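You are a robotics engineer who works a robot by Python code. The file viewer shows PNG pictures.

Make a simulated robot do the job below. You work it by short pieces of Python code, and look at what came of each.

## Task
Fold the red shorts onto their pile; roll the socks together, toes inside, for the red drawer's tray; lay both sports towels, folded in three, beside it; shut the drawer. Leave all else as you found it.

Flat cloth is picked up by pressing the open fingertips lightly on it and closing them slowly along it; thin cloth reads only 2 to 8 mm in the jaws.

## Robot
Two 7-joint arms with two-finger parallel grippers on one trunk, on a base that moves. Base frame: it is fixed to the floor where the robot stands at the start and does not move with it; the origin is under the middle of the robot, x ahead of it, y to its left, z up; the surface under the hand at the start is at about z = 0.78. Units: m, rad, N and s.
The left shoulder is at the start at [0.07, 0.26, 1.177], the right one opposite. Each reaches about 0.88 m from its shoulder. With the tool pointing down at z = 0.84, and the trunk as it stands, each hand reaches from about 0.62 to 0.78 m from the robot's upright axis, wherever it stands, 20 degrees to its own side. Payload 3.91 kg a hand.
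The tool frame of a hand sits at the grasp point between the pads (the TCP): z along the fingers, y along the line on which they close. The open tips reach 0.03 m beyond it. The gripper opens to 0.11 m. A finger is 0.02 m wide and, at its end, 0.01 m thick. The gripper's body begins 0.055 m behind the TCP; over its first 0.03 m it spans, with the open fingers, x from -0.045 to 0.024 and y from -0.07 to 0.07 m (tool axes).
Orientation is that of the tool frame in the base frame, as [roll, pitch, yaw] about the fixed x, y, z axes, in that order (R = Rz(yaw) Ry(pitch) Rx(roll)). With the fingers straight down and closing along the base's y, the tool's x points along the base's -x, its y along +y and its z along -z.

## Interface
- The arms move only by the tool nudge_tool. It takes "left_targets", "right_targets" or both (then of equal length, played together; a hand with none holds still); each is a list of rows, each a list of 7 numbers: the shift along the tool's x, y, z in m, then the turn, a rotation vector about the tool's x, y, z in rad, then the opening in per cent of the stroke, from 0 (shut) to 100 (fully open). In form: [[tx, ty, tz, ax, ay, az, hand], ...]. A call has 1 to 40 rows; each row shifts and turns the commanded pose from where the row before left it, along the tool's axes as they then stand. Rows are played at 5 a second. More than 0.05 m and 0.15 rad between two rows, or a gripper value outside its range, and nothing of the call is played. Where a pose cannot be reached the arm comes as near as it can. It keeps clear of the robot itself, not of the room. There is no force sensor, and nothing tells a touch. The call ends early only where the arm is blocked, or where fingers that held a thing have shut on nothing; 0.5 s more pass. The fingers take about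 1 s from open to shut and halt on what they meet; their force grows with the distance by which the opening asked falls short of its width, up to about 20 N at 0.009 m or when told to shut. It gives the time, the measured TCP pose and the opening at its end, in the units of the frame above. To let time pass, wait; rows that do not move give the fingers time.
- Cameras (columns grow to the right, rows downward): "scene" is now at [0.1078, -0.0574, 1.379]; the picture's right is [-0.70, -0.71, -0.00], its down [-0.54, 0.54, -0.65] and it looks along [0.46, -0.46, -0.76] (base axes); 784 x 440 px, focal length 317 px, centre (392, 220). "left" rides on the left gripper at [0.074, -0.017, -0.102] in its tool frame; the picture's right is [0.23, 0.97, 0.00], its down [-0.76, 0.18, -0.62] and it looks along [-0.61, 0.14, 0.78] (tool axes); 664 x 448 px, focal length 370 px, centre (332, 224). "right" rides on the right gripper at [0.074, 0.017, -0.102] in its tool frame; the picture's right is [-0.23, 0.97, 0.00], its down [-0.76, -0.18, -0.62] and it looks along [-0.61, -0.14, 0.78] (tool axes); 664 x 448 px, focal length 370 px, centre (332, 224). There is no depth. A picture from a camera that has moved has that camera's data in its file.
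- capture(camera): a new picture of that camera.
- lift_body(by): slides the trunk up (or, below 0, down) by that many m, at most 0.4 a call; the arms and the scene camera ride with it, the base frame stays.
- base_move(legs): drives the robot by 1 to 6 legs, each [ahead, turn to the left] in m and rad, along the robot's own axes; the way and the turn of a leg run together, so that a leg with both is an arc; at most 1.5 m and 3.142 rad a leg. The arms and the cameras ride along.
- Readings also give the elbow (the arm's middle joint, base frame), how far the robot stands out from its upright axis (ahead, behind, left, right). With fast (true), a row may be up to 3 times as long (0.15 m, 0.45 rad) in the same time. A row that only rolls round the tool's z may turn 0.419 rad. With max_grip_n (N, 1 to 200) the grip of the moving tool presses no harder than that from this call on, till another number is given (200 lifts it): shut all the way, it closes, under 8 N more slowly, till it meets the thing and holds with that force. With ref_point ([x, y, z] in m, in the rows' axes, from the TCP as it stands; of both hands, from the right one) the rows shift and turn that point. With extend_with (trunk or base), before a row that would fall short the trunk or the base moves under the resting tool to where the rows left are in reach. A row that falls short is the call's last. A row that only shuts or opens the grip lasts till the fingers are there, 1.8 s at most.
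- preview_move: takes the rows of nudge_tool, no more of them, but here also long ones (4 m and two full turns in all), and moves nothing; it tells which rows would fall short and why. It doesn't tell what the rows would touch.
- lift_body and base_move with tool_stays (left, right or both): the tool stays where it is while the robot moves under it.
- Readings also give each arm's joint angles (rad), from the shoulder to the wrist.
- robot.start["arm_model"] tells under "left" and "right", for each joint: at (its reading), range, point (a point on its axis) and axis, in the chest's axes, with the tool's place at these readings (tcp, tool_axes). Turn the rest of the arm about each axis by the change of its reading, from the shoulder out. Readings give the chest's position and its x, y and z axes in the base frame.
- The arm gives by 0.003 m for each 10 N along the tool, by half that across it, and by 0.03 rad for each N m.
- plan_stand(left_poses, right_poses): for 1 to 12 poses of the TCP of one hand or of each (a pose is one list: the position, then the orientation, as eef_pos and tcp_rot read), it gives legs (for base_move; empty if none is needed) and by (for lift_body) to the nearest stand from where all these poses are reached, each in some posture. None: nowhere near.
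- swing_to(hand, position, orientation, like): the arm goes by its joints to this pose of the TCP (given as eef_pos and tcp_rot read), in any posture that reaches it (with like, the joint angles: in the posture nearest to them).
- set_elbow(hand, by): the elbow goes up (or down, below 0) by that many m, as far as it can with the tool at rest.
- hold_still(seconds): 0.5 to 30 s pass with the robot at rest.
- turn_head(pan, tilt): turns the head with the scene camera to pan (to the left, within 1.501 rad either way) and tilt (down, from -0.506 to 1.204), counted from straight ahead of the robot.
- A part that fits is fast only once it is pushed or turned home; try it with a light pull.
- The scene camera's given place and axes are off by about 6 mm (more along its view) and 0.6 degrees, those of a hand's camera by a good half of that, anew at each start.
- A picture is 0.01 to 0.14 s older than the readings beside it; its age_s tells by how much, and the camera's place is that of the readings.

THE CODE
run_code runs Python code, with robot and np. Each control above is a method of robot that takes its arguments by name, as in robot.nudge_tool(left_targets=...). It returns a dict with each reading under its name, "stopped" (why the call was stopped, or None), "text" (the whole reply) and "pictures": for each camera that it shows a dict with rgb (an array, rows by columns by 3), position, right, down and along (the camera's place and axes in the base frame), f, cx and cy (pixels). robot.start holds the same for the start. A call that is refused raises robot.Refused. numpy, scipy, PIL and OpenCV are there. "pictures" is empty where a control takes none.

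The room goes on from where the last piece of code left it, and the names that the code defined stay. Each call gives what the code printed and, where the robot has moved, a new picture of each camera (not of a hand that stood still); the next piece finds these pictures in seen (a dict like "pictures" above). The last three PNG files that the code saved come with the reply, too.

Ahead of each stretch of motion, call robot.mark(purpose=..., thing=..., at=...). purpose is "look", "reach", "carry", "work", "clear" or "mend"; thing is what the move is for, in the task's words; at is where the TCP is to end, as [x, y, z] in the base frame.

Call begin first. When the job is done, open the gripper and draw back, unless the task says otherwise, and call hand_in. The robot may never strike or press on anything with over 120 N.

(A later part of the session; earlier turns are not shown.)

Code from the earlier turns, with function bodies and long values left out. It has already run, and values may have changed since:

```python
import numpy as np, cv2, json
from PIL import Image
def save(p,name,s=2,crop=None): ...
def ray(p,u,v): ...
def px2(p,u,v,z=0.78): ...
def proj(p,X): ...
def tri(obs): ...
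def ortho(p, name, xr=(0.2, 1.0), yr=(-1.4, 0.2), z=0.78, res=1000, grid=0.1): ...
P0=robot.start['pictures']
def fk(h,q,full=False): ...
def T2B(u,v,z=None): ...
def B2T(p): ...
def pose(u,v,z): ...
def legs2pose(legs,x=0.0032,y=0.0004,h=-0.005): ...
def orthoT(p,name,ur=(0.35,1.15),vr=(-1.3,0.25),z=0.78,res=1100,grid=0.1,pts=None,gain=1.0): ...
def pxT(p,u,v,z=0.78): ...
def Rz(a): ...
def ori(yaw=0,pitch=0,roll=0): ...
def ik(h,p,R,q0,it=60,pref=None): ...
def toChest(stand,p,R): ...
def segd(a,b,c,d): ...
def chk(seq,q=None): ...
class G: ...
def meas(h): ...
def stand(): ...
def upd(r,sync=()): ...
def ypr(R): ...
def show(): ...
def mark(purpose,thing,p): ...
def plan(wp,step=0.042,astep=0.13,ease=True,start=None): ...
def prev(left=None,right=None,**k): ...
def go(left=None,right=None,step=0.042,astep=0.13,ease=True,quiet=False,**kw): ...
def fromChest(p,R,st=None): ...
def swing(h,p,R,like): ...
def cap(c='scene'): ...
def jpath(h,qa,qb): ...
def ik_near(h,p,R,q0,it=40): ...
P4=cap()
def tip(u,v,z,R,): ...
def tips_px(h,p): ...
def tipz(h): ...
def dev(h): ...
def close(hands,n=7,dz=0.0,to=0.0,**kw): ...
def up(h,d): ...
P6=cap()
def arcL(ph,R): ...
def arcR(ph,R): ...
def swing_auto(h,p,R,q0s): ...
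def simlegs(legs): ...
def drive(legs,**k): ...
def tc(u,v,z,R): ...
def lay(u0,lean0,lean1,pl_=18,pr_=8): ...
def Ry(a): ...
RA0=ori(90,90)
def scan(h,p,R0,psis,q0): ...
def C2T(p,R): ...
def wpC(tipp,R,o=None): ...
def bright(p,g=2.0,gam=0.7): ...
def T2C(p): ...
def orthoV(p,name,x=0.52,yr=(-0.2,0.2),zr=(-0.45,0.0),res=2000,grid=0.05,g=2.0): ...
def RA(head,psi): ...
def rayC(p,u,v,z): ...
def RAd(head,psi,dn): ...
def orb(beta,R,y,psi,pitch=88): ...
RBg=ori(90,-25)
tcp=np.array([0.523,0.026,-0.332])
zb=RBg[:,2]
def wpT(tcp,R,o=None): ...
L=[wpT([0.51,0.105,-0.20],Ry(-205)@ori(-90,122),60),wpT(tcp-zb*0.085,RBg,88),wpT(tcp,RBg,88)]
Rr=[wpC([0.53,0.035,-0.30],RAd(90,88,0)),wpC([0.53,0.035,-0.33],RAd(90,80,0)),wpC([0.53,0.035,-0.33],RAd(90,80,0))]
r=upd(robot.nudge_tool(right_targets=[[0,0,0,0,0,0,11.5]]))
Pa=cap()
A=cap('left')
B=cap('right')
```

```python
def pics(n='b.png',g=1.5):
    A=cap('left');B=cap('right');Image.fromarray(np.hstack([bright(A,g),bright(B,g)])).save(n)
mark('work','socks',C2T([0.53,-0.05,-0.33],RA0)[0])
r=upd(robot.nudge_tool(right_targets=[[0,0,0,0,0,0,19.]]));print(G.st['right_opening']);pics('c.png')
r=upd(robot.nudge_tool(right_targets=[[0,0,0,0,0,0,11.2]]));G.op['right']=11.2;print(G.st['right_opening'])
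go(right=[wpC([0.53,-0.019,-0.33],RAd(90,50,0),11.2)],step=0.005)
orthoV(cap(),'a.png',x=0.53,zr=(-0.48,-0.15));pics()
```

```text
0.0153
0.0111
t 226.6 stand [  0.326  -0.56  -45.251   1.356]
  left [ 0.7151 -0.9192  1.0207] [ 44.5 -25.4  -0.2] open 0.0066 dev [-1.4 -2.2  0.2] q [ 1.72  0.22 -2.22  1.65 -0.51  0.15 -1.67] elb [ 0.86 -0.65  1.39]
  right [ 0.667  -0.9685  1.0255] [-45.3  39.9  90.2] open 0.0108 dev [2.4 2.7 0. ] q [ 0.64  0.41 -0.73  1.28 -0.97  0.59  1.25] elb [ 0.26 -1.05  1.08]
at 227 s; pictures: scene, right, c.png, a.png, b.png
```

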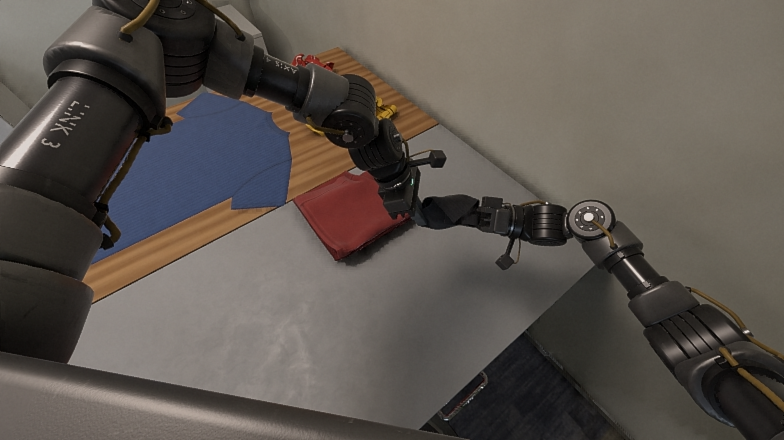

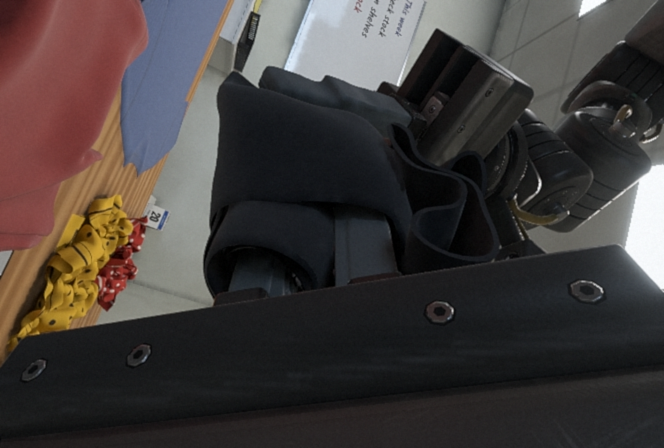

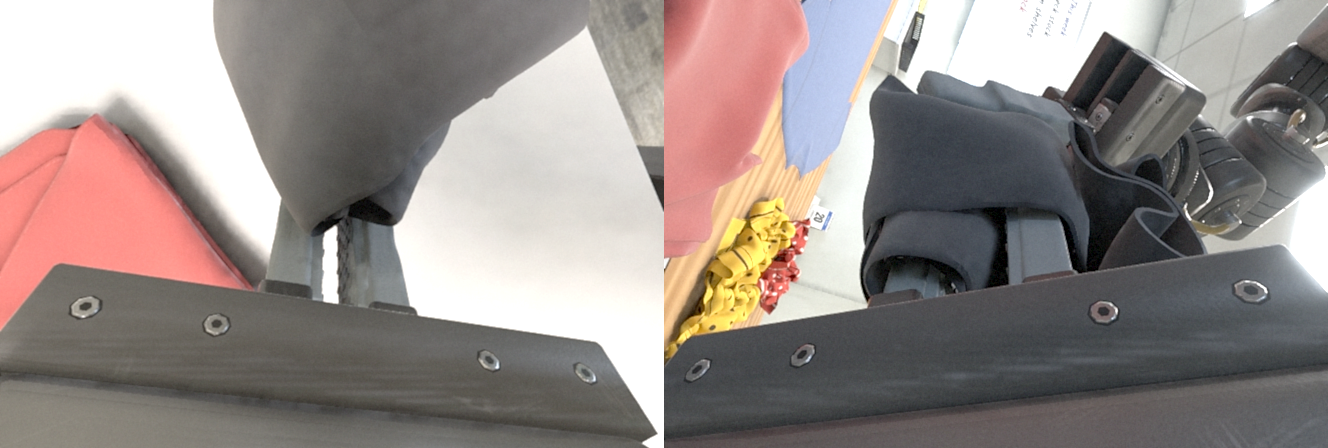

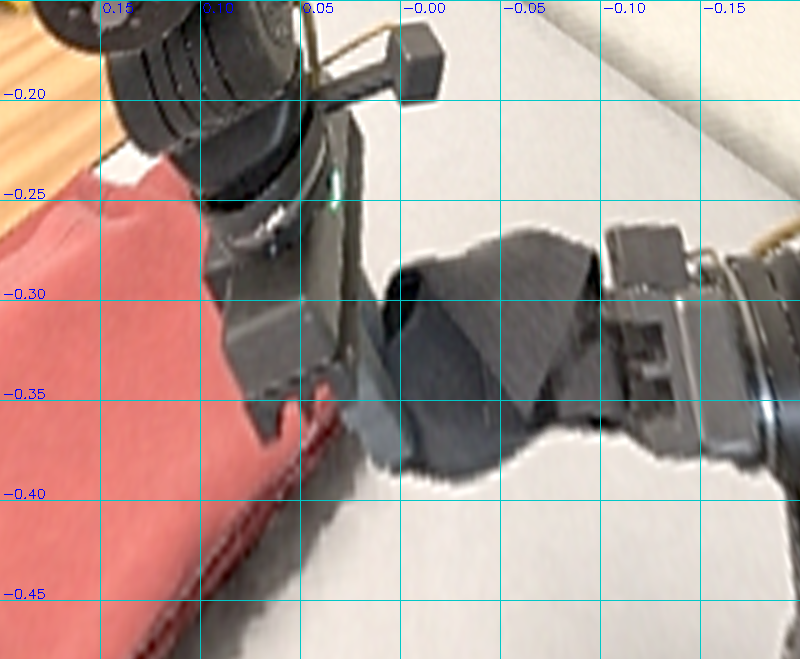

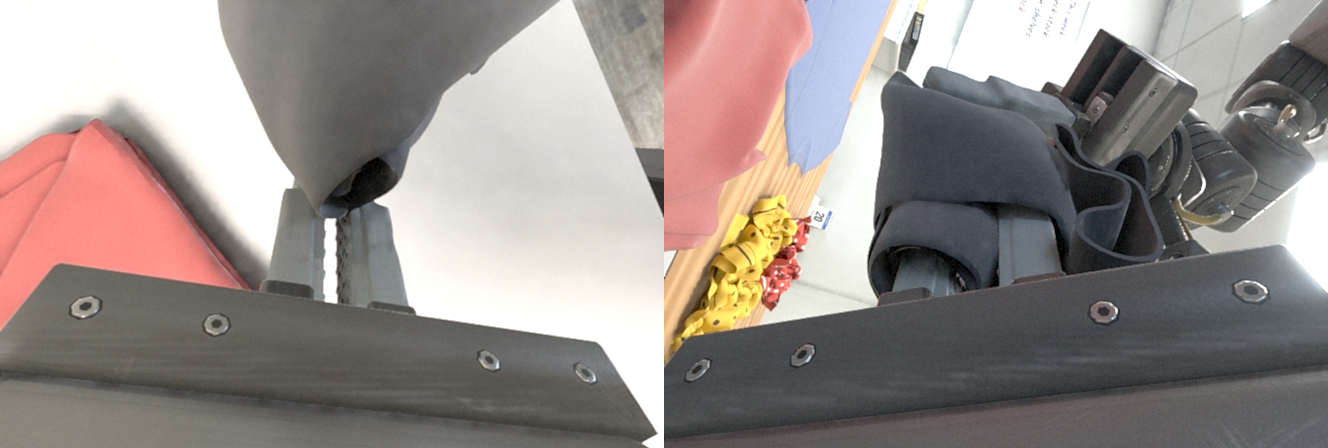

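```python
r=upd(robot.nudge_tool(right_targets=[[0,0,0,0,0,0,6.3]]));G.op['right']=6.3;show()
orthoV(cap(),'a.png',x=0.53,zr=(-0.48,-0.15));pics()
```

```text
t 229.9 stand [  0.326  -0.56  -45.251   1.356]
  left [ 0.7155 -0.9186  1.0206] [ 44.5 -25.4  -0.1] open 0.0066 dev [-1.  -1.6  0.1] q [ 1.72  0.22 -2.22  1.65 -0.51  0.15 -1.67] elb [ 0.86 -0.65  1.39]
  right [ 0.6661 -0.9698  1.0257] [-45.3  39.9  90.3] open 0.0063 dev [1.5 1.4 0.2] q [ 0.64  0.41 -0.73  1.28 -0.98  0.6   1.25] elb [ 0.26 -1.05  1.09]
at 230 s; pictures: scene, right, a.png, b.png
```

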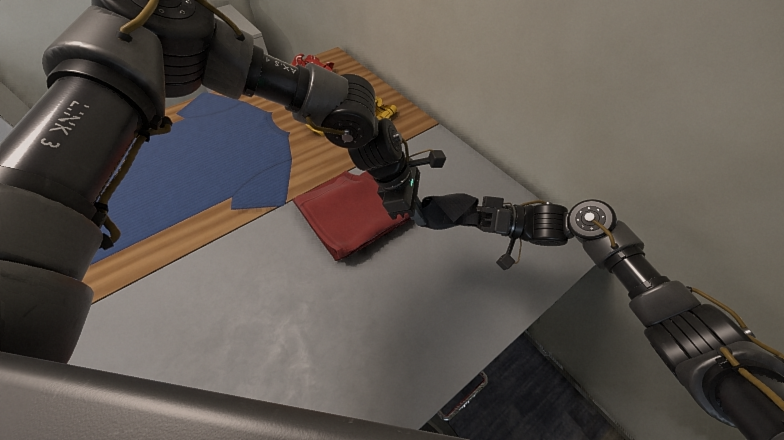

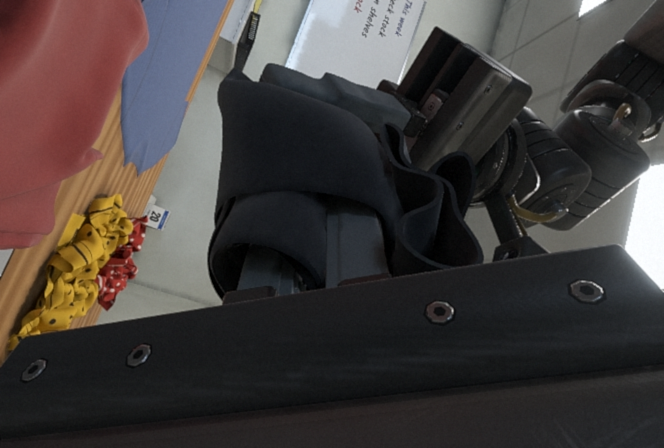

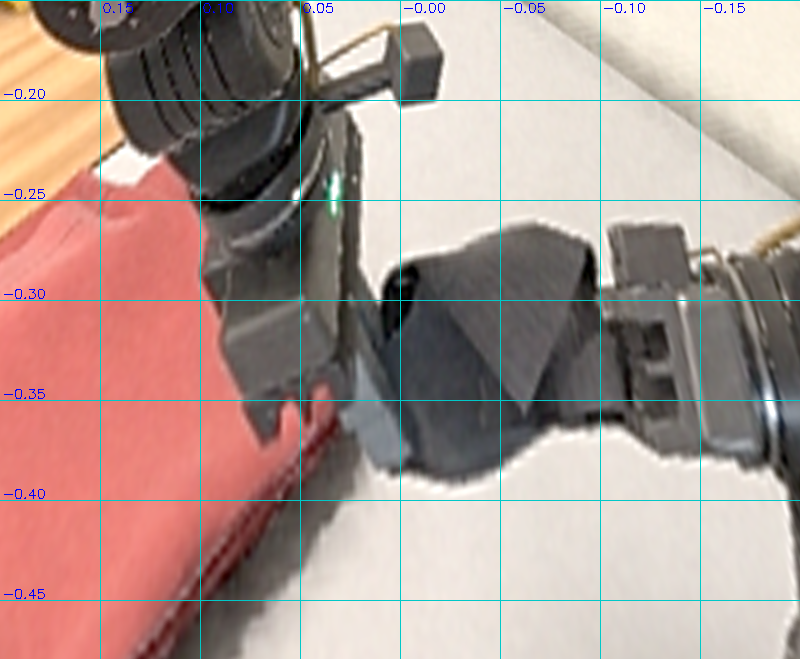

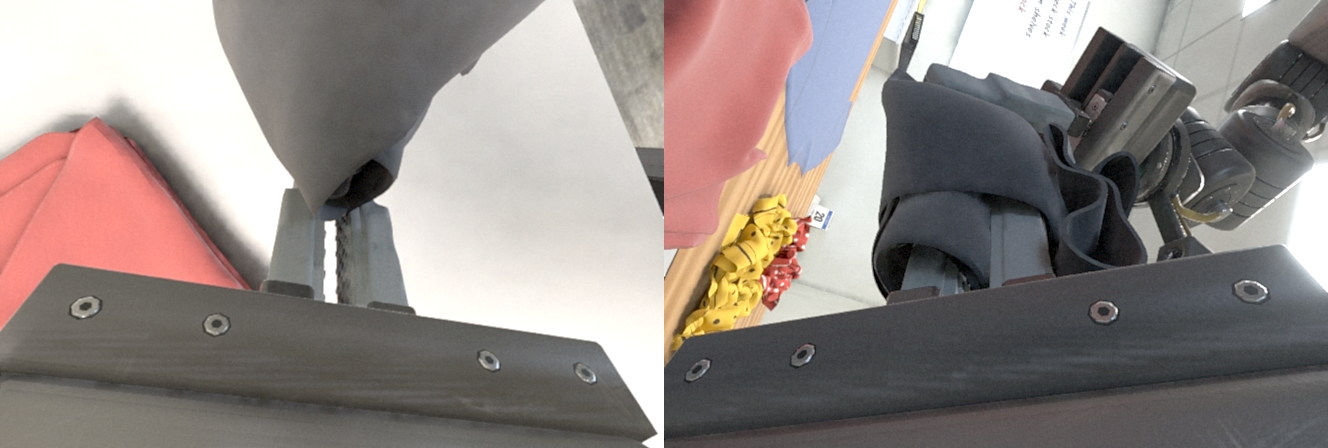

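```python
go(right=[wpC([0.53,-0.015,-0.33],RAd(90,28,0),6.3),wpC([0.53,-0.016,-0.33],RAd(90,5,0),6.3)],step=0.005,astep=0.1,quiet=True);print(dev('left'),dev('right'));pics('c.png')
go(right=[wpC([0.53,-0.034,-0.33],RAd(90,0,0),6.3)],step=0.005)
orthoV(cap(),'a.png',x=0.53,zr=(-0.48,-0.15));pics()
```

```text
[ 0.5 -0.8 -0.3] [1.3 0.5 0.1]
t 234.4 stand [  0.326  -0.56  -45.251   1.356]
  left [ 0.7161 -0.9182  1.0204] [ 44.6 -25.2  -0.2] open 0.0063 dev [-0.4 -1.2 -0.1] q [ 1.72  0.22 -2.22  1.65 -0.51  0.15 -1.67] elb [ 0.86 -0.65  1.39]
  right [ 0.6549 -0.9807  1.0261] [ 3.  89.8 41.9] open 0.0063 dev [0.9 1.1 0.6] q [ 0.7   0.5  -0.9   1.33 -0.78  0.68  0.5 ] elb [ 0.24 -1.07  1.1 ]
at 235 s; pictures: scene, right, c.png, a.png, b.png
```

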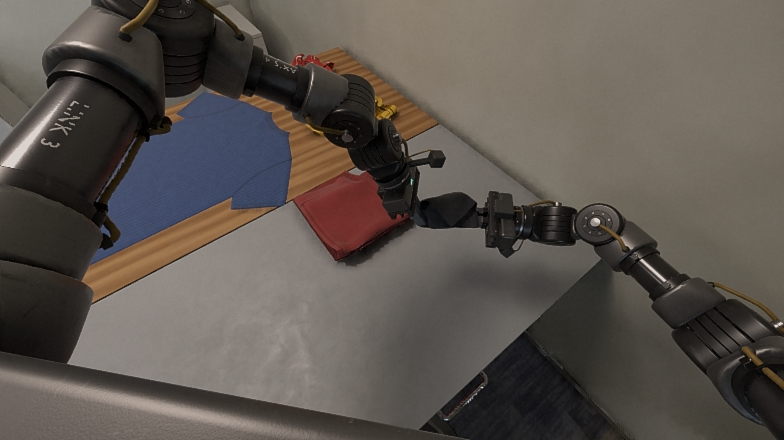

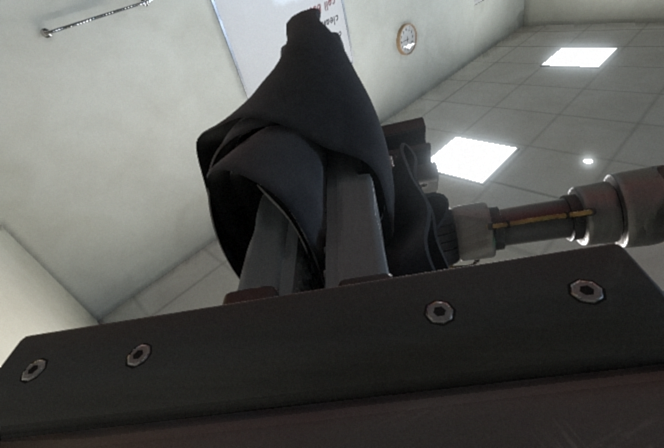

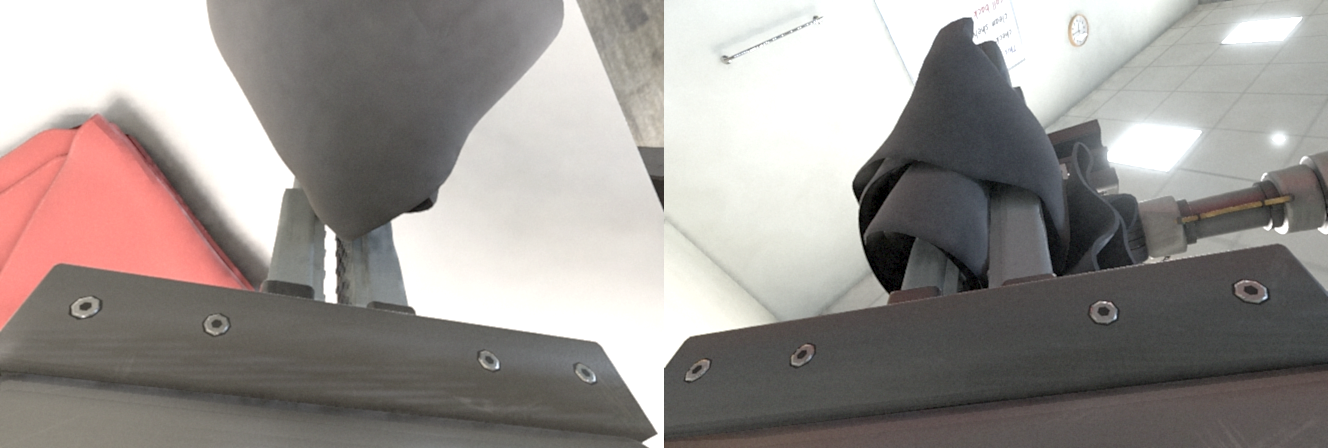

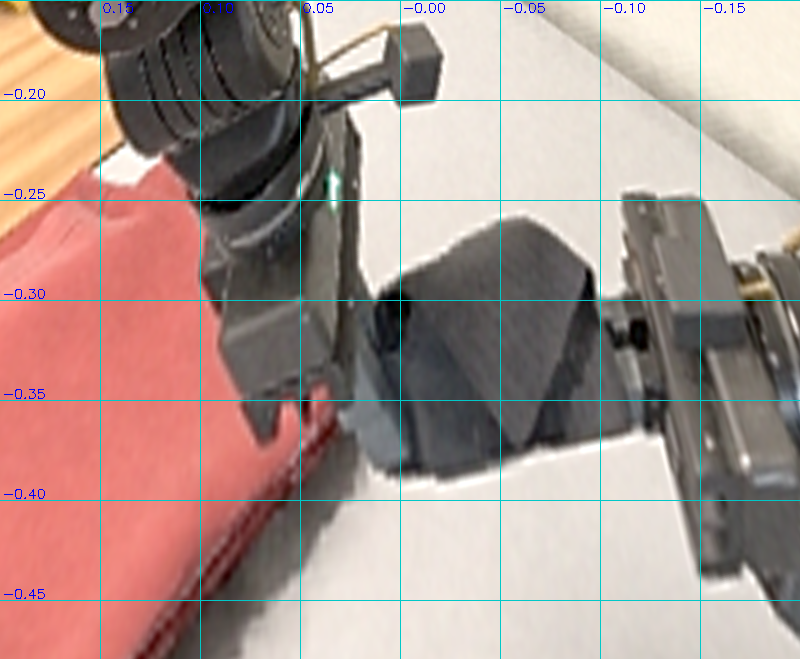

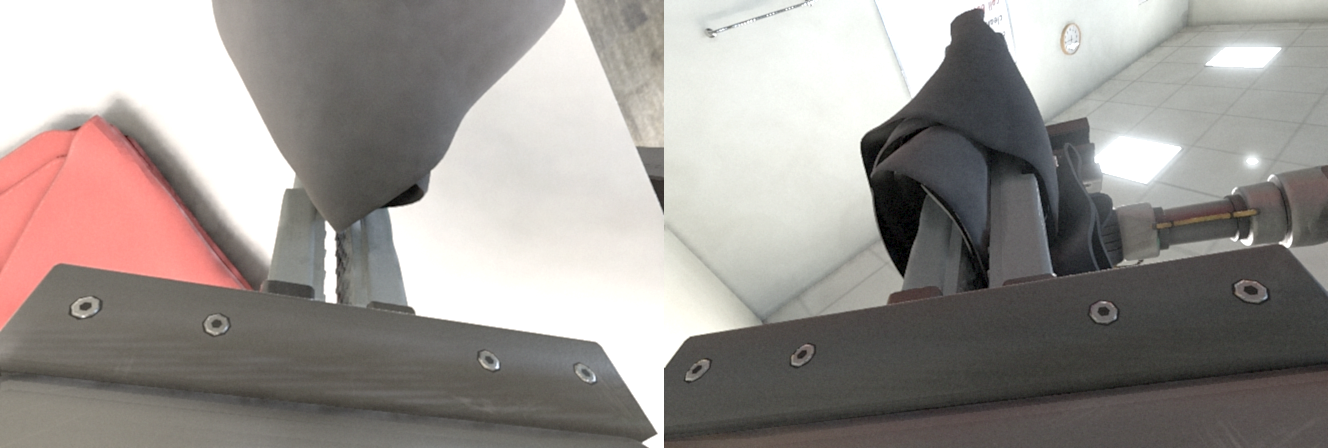

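```python
go(right=[wpC([0.53,-0.004,-0.33],RAd(90,0,0),6.3)],step=0.008,quiet=True)
r=upd(robot.nudge_tool(right_targets=[[0,0,0,0,0,0,11.5]]));G.op['right']=11.5;print(G.st['right_opening']);pics('c.png')
go(right=[wpC([0.53,-0.034,-0.33],RAd(90,-4,0),11.5)],step=0.006)
orthoV(cap(),'a.png',x=0.53,zr=(-0.48,-0.15));pics()
```

```text
0.0123
t 241.7 stand [  0.326  -0.56  -45.251   1.356]
  left [ 0.7169 -0.9175  1.0202] [ 44.6 -25.2  -0.2] open 0.0063 dev [ 0.4 -0.5 -0.3] q [ 1.72  0.22 -2.22  1.66 -0.51  0.15 -1.67] elb [ 0.86 -0.65  1.39]
  right [ 0.6547 -0.9815  1.0257] [137.2  86.1 -92.4] open 0.0123 dev [0.7 0.2 0.2] q [ 0.7   0.5  -0.92  1.33 -0.77  0.7   0.44] elb [ 0.24 -1.07  1.1 ]
at 242 s; pictures: scene, right, c.png, a.png, b.png
```

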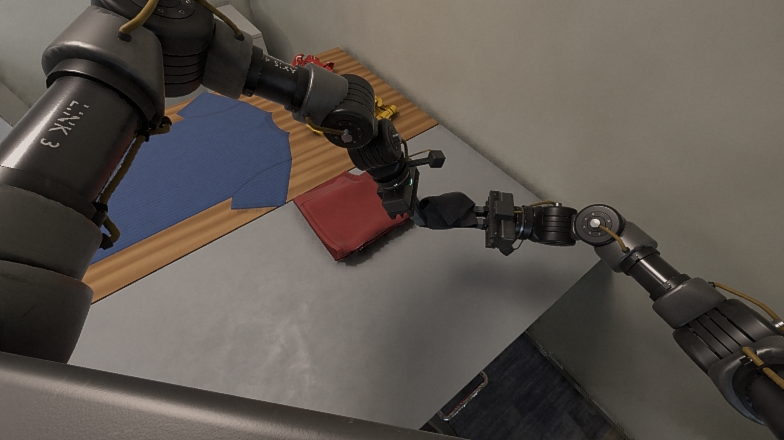

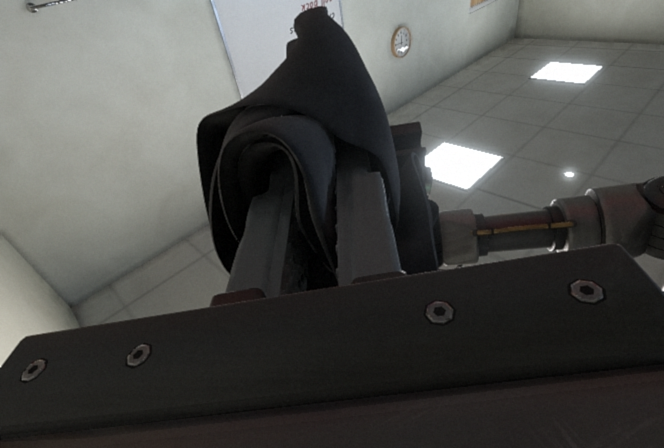

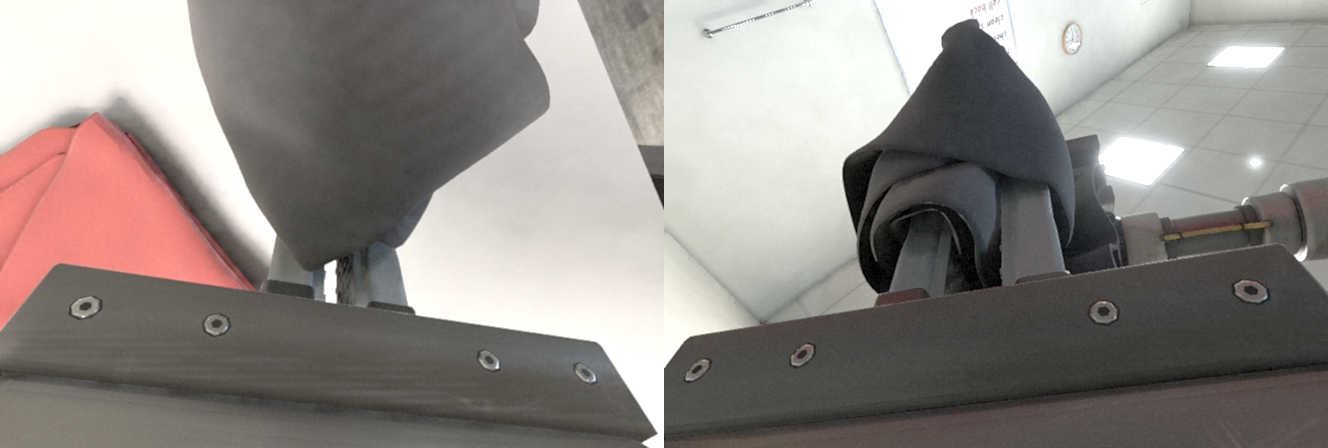

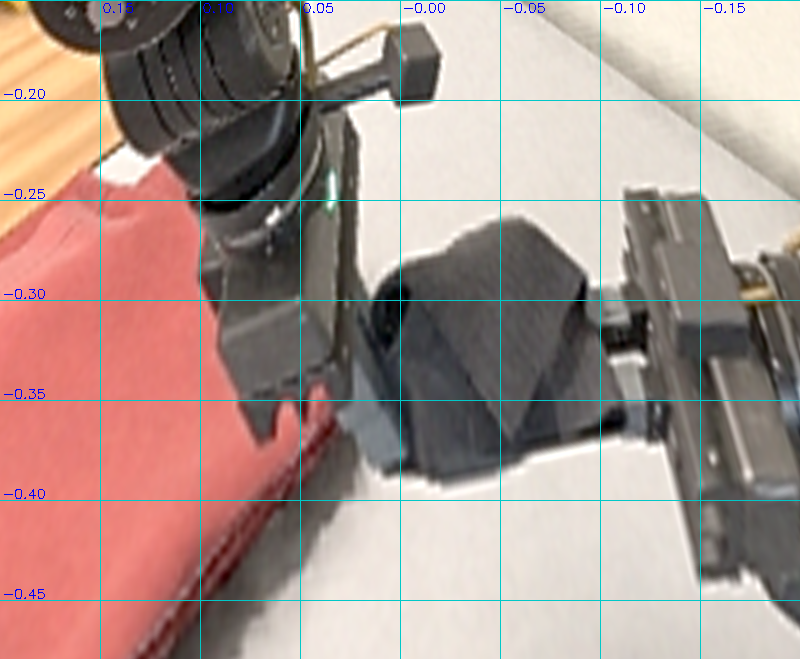

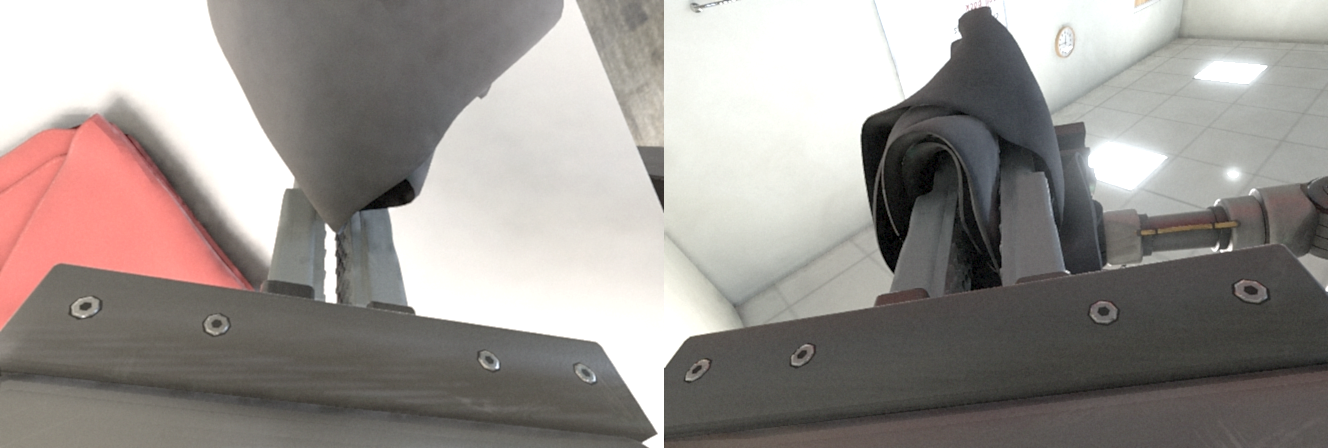

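```python
G.op['left']=6.
tcp2=np.array([0.528,-0.02,-0.329])
mark('reach','socks',C2T(tcp2,RBg)[0])
go(left=[wpT(tcp+[0.005,0.002,-0.003],RBg,45),wpT(tcp+[0.003,0,-0.002],RBg,84),wpT(tcp2,RBg,88)],step=0.014,quiet=True)
pics('c.png')
close(['left'],n=3,max_grip_n=5)
show();orthoV(cap(),'a.png',x=0.53,zr=(-0.48,-0.15));pics()
```

```text
closed [('left', 0.0498, array([ 0.8, -1.5,  0. ]))]
t 249.7 stand [  0.326  -0.56  -45.251   1.356]
  left [ 0.6846 -0.9509  1.0265] [ 44.7 -25.1  -0.6] open 0.0498 dev [ 0.8 -1.5  0. ] q [ 1.71  0.12 -2.17  1.59 -0.54  0.15 -1.61] elb [ 0.84 -0.68  1.39]
  right [ 0.6536 -0.9802  1.0255] [138.2  86.3 -93. ] open 0.0111 dev [-0.3  1.6  0. ] q [ 0.7   0.5  -0.92  1.33 -0.77  0.7   0.44] elb [ 0.24 -1.07  1.1 ]
at 250 s; pictures: scene, left, c.png, a.png, b.png
```

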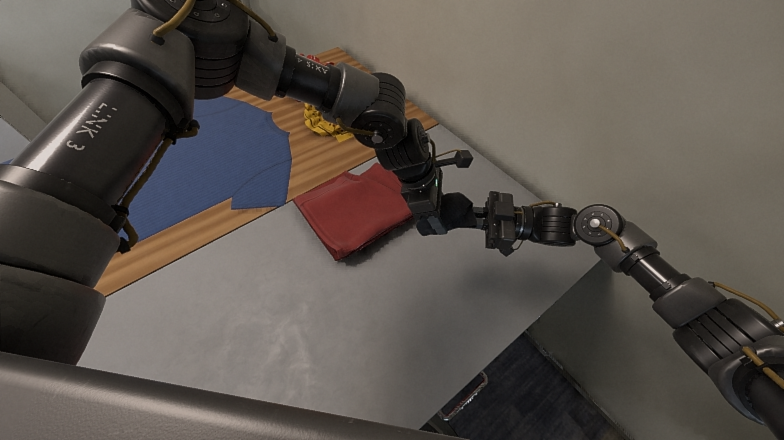

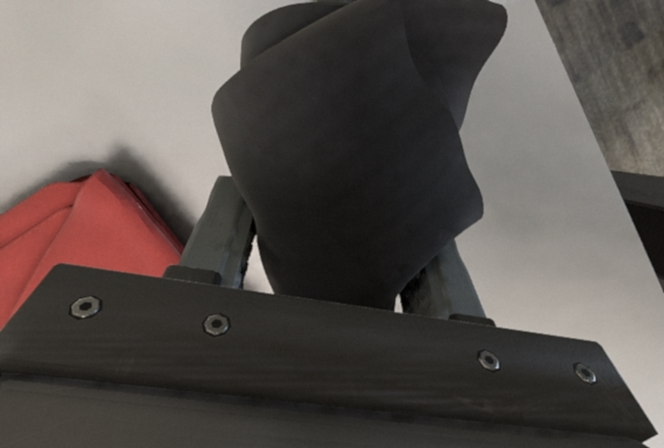

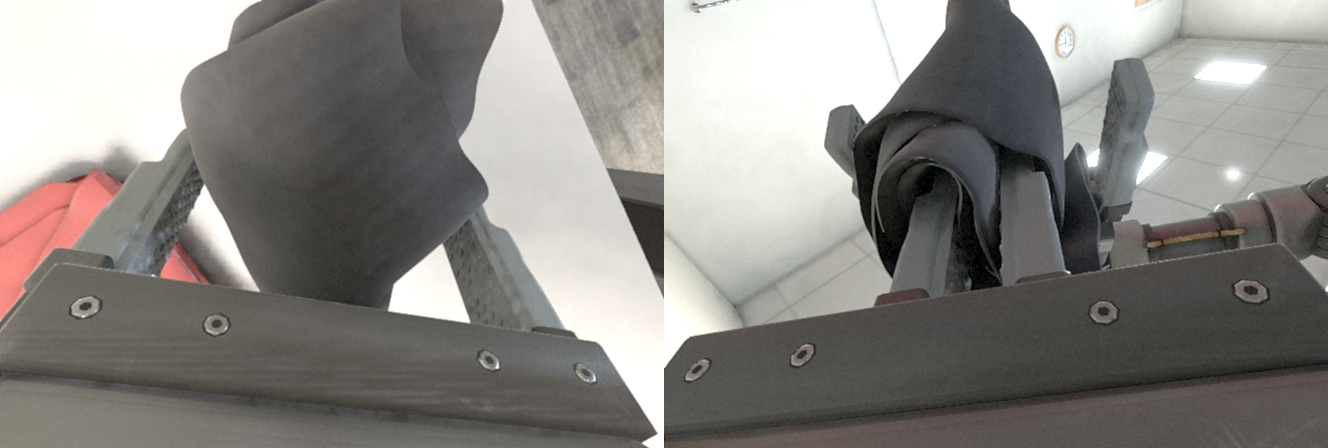

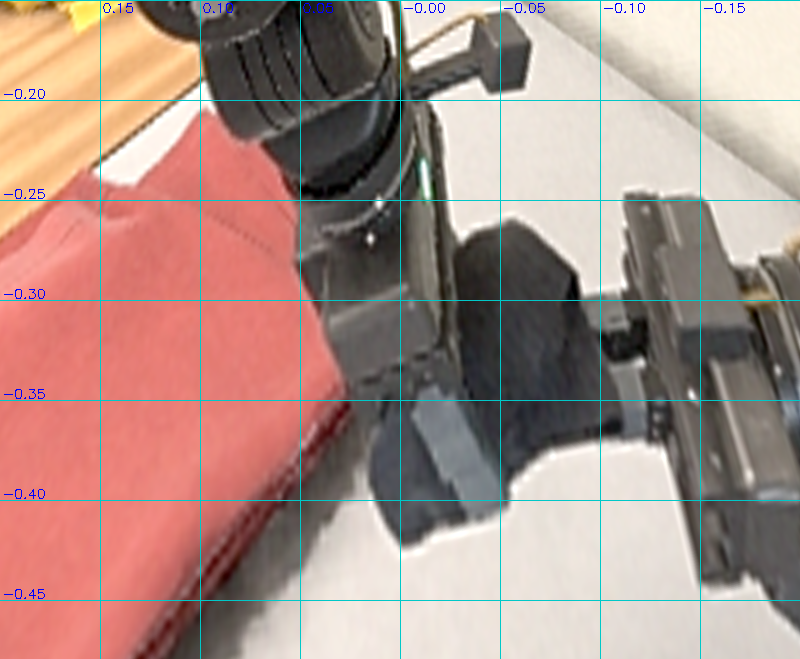

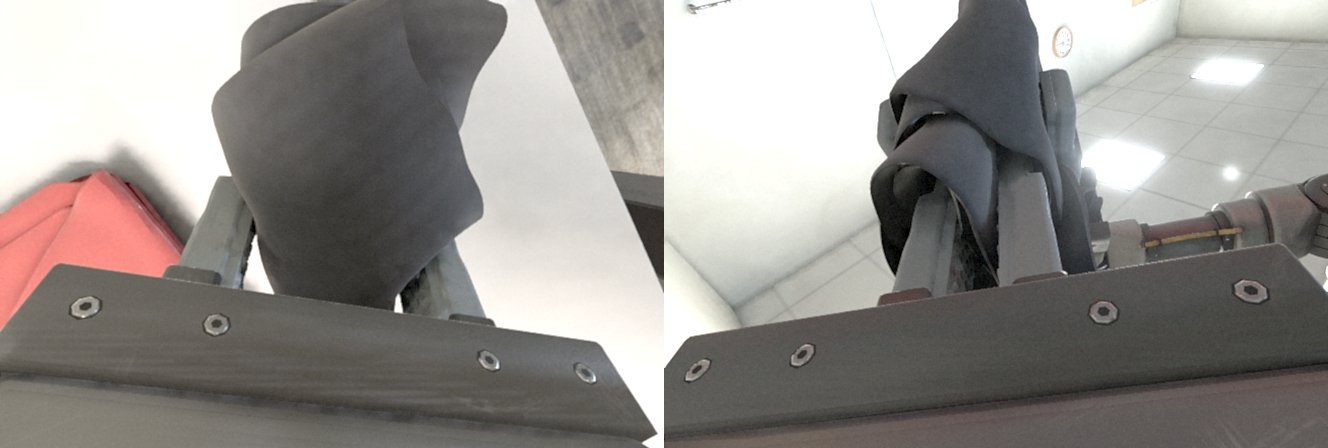

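```python
mark('clear','socks',C2T([0.53,-0.16,-0.33],RA0)[0])
go(right=[wpC([0.53,-0.058,-0.33],RAd(90,-4,0),11.5)],step=0.005)
orthoV(cap(),'a.png',x=0.53,zr=(-0.48,-0.15));pics()
```

```text
t 251.9 stand [  0.326  -0.56  -45.251   1.356]
  left [ 0.6838 -0.9502  1.0264] [ 44.7 -25.2  -0.1] open 0.0345 dev [ 0.  -0.8 -0.1] q [ 1.71  0.12 -2.17  1.59 -0.54  0.16 -1.61] elb [ 0.84 -0.68  1.39]
  right [ 0.6376 -0.9978  1.0255] [137.7  86.2 -92.8] open 0.0123 dev [0.6 0.9 0. ] q [ 0.7   0.55 -0.91  1.32 -0.78  0.74  0.43] elb [ 0.23 -1.08  1.11]
at 252 s; pictures: scene, right, left, a.png, b.png
```

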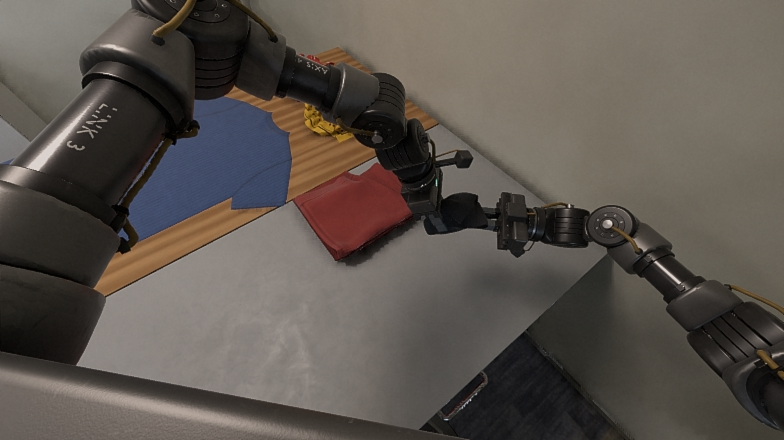

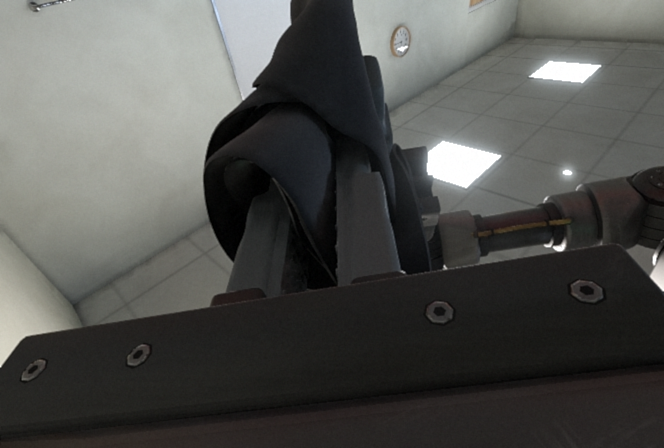

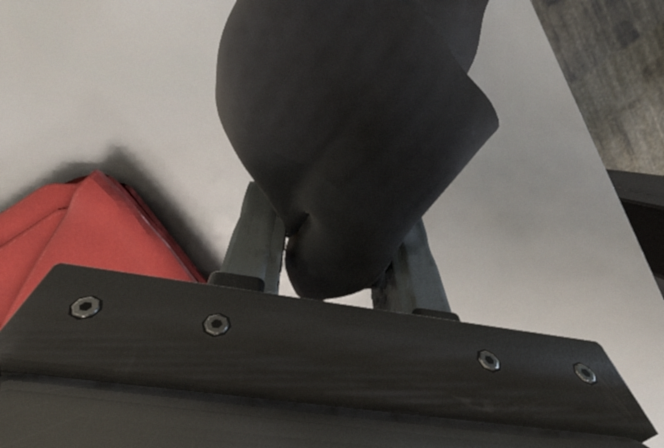

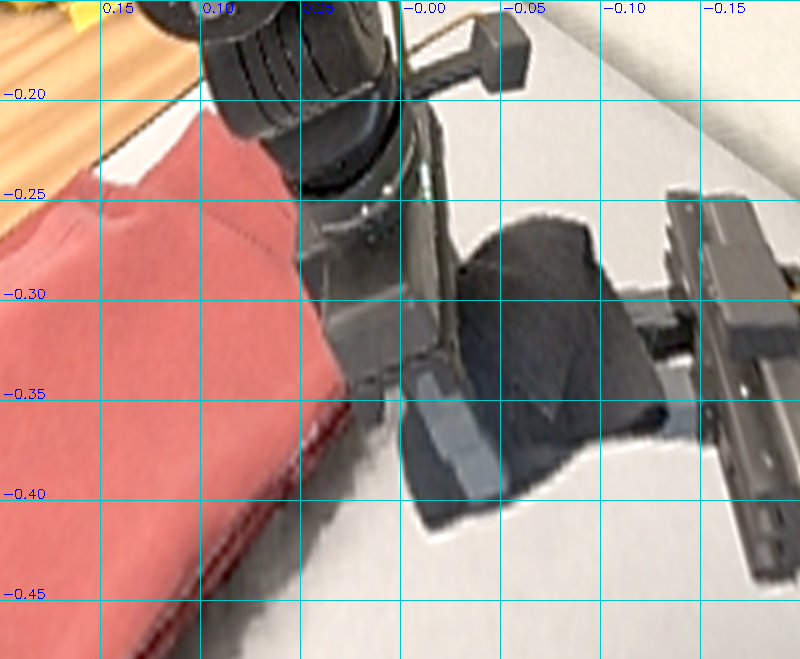

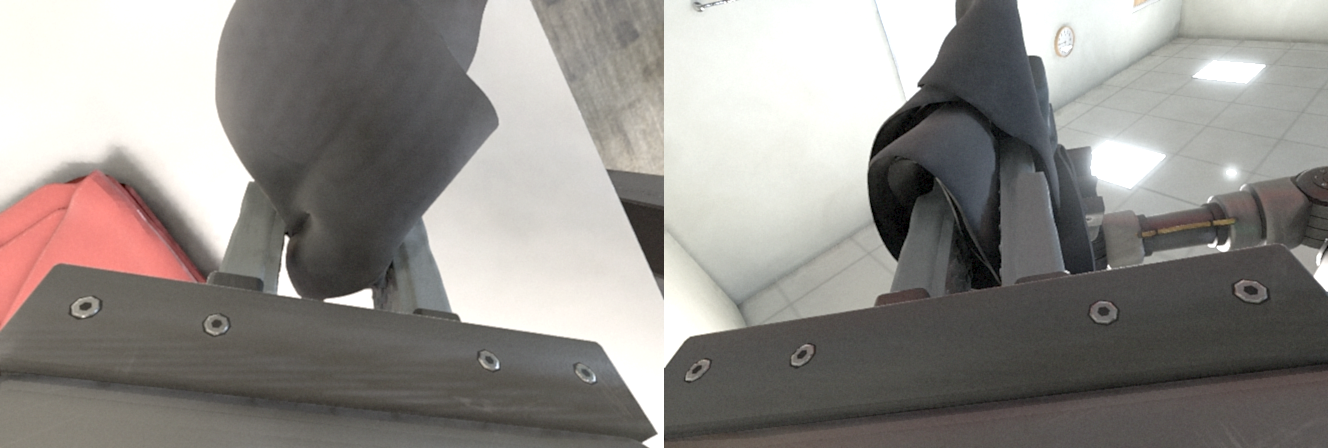

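```python
r=upd(robot.nudge_tool(left_targets=[[0,0,0,0,0,0,0.]]*2,max_grip_n=14));print(G.st['left_opening'])
go(right=[wpC([0.53,-0.062,-0.33],RAd(90,-16,0),11.5),wpC([0.53,-0.069,-0.33],RAd(90,2,0),11.5),wpC([0.53,-0.076,-0.33],RAd(90,-12,0),11.5)],step=0.005,astep=0.14)
orthoV(cap(),'a.png',x=0.53,zr=(-0.48,-0.15));pics()
```

```text
0.0156
t 257.0 stand [  0.326  -0.56  -45.251   1.356]
  left [ 0.684  -0.95    1.0266] [ 44.5 -25.2  -0. ] open 0.0147 dev [ 0.2 -0.6  0.1] q [ 1.71  0.12 -2.17  1.58 -0.54  0.16 -1.62] elb [ 0.84 -0.68  1.39]
  right [ 0.6245 -1.0118  1.0263] [134.7  78.  -89.8] open 0.0126 dev [ 0.3 -0.4  0.8] q [ 0.71  0.59 -0.94  1.32 -0.76  0.78  0.3 ] elb [ 0.22 -1.09  1.12]
at 257 s; pictures: scene, right, left, a.png, b.png
```

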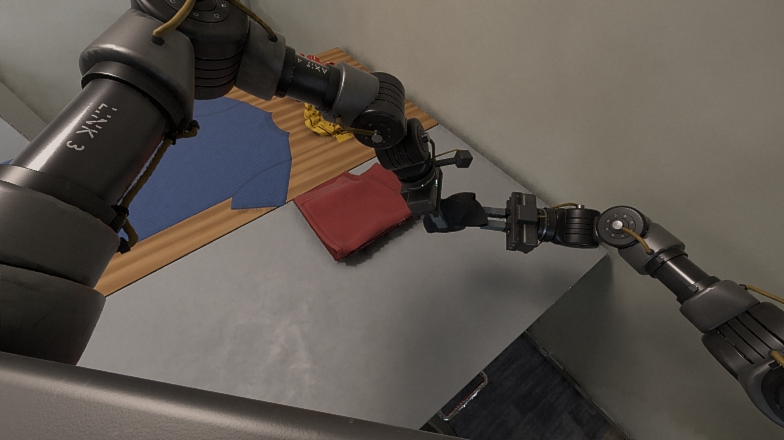

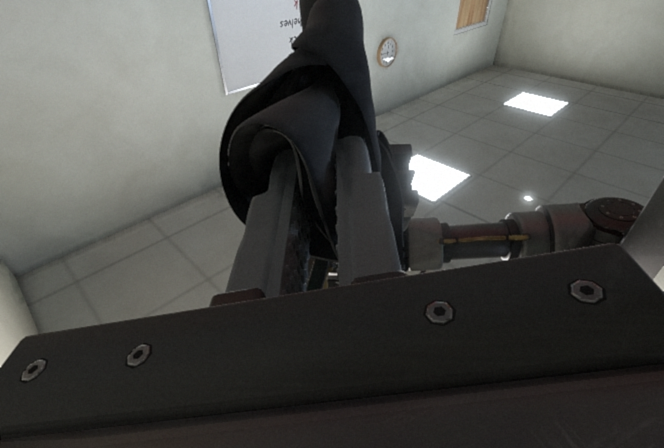

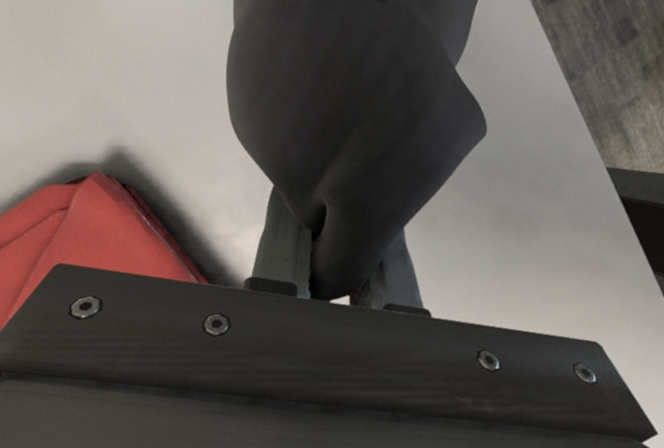

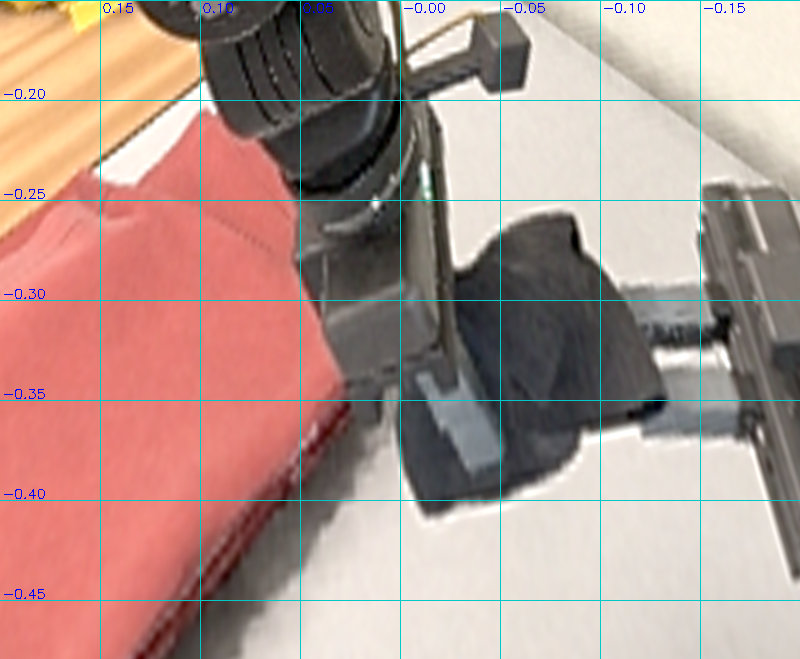

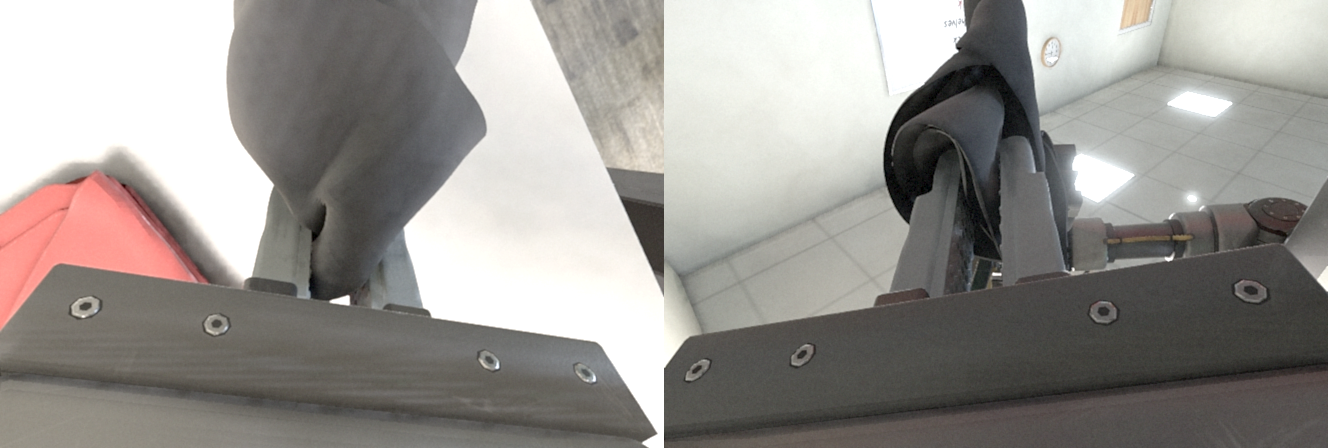

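```python
go(right=[wpC([0.53,-0.10,-0.332],RAd(90,-4,0),11.5),wpC([0.53,-0.13,-0.334],RAd(90,-8,0),11.5),wpC([0.53,-0.175,-0.335],RAd(90,-8,0),11.5)],step=[0.008,0.012,0.025])
orthoV(cap(),'a.png',x=0.53,zr=(-0.48,-0.15));pics()
```

```text
t 259.4 stand [  0.326  -0.56  -45.251   1.356]
  left [ 0.6841 -0.95    1.0266] [ 44.5 -25.2  -0. ] open 0.0147 dev [ 0.3 -0.6  0.1] q [ 1.71  0.12 -2.17  1.58 -0.54  0.16 -1.62] elb [ 0.84 -0.68  1.39]
  right [ 0.554  -1.0808  1.021 ] [134.1  81.8 -89.4] open 0.0126 dev [0.2 0.3 0.5] q [ 0.76  0.72 -1.01  1.2  -0.85  1.01  0.25] elb [ 0.18 -1.11  1.15]
at 259 s; pictures: scene, right, a.png, b.png
```

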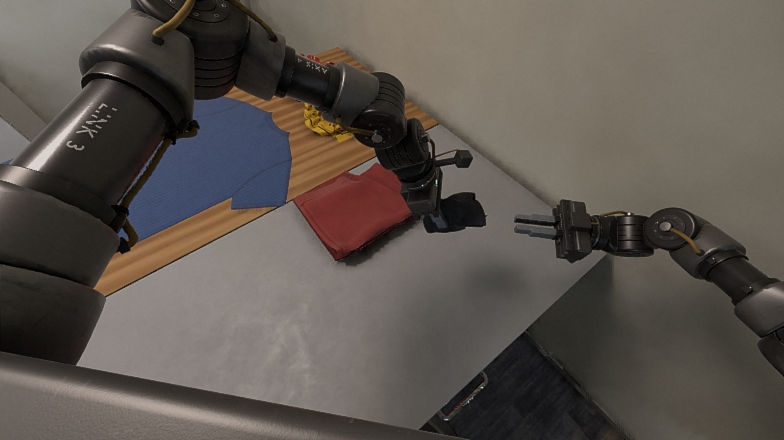

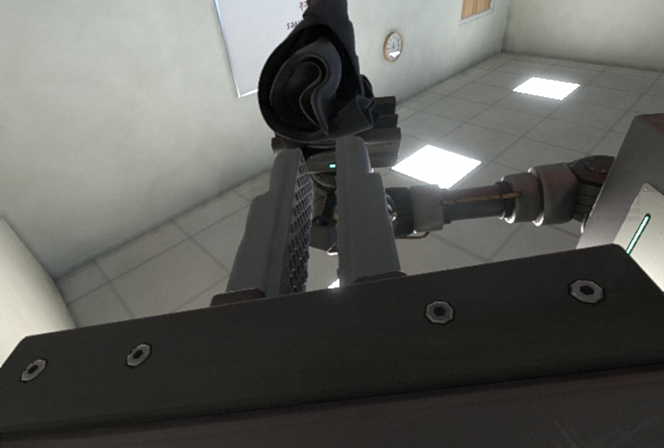

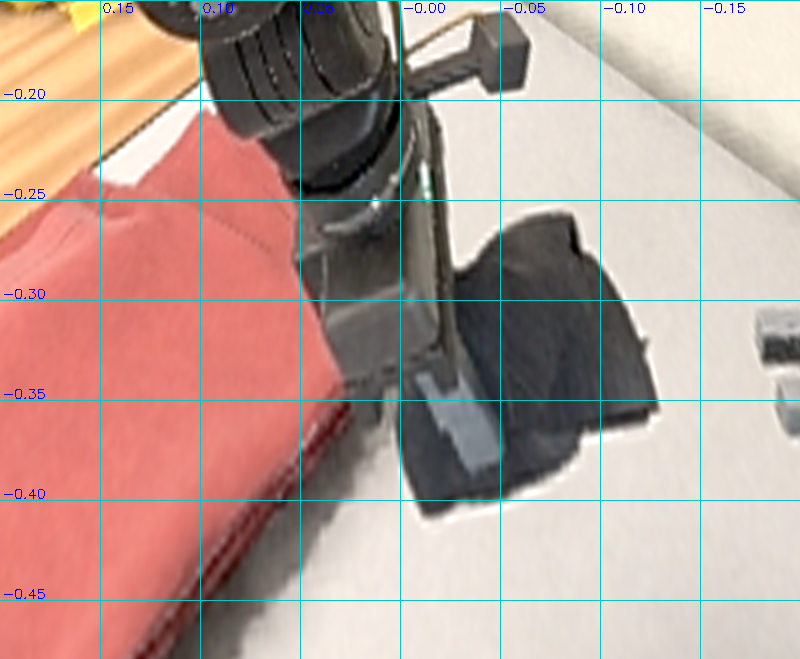

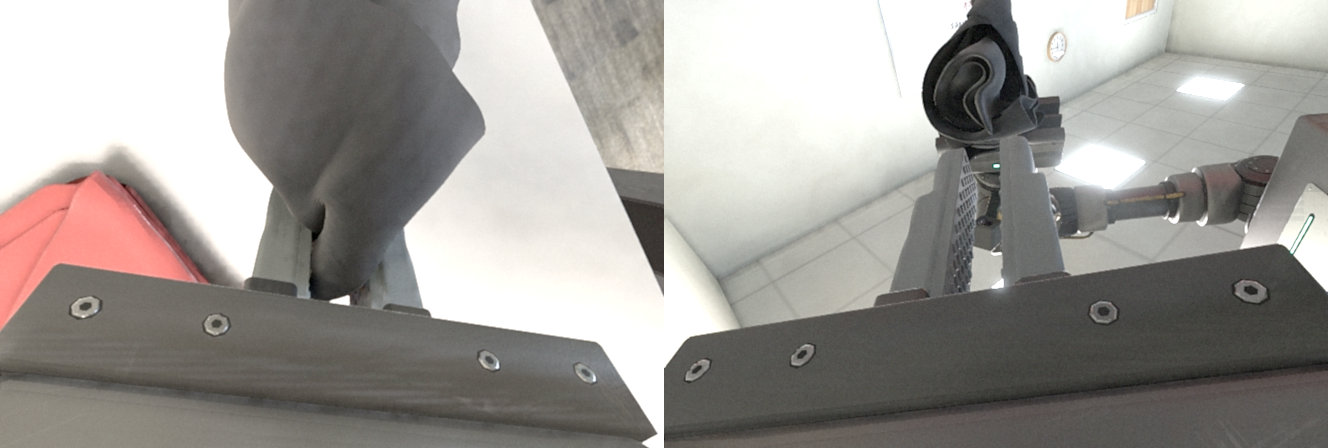

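```python
Pr=cap('right');Image.fromarray(np.ascontiguousarray(bright(Pr,2.2)[0:160,230:410][::-1,::-1])).resize((1080,960),Image.LANCZOS).save('a.png')
Pa=cap()
a=cv2.resize(bright(P4,1.2)[220:320,470:620],None,fx=6,fy=6,interpolation=cv2.INTER_CUBIC)
b=cv2.resize(bright(P6,1.2)[220:320,470:620],None,fx=6,fy=6,interpolation=cv2.INTER_CUBIC)
Image.fromarray(np.hstack([bright(P0['scene'],1.2)[150:250,470:620].repeat(6,0).repeat(6,1),b])).save('b.png')
save(bright(Pa,1.2),'c.png',8,crop=(420,350,520,430))
```

```text
at 259 s; pictures: a.png, b.png, c.png
```

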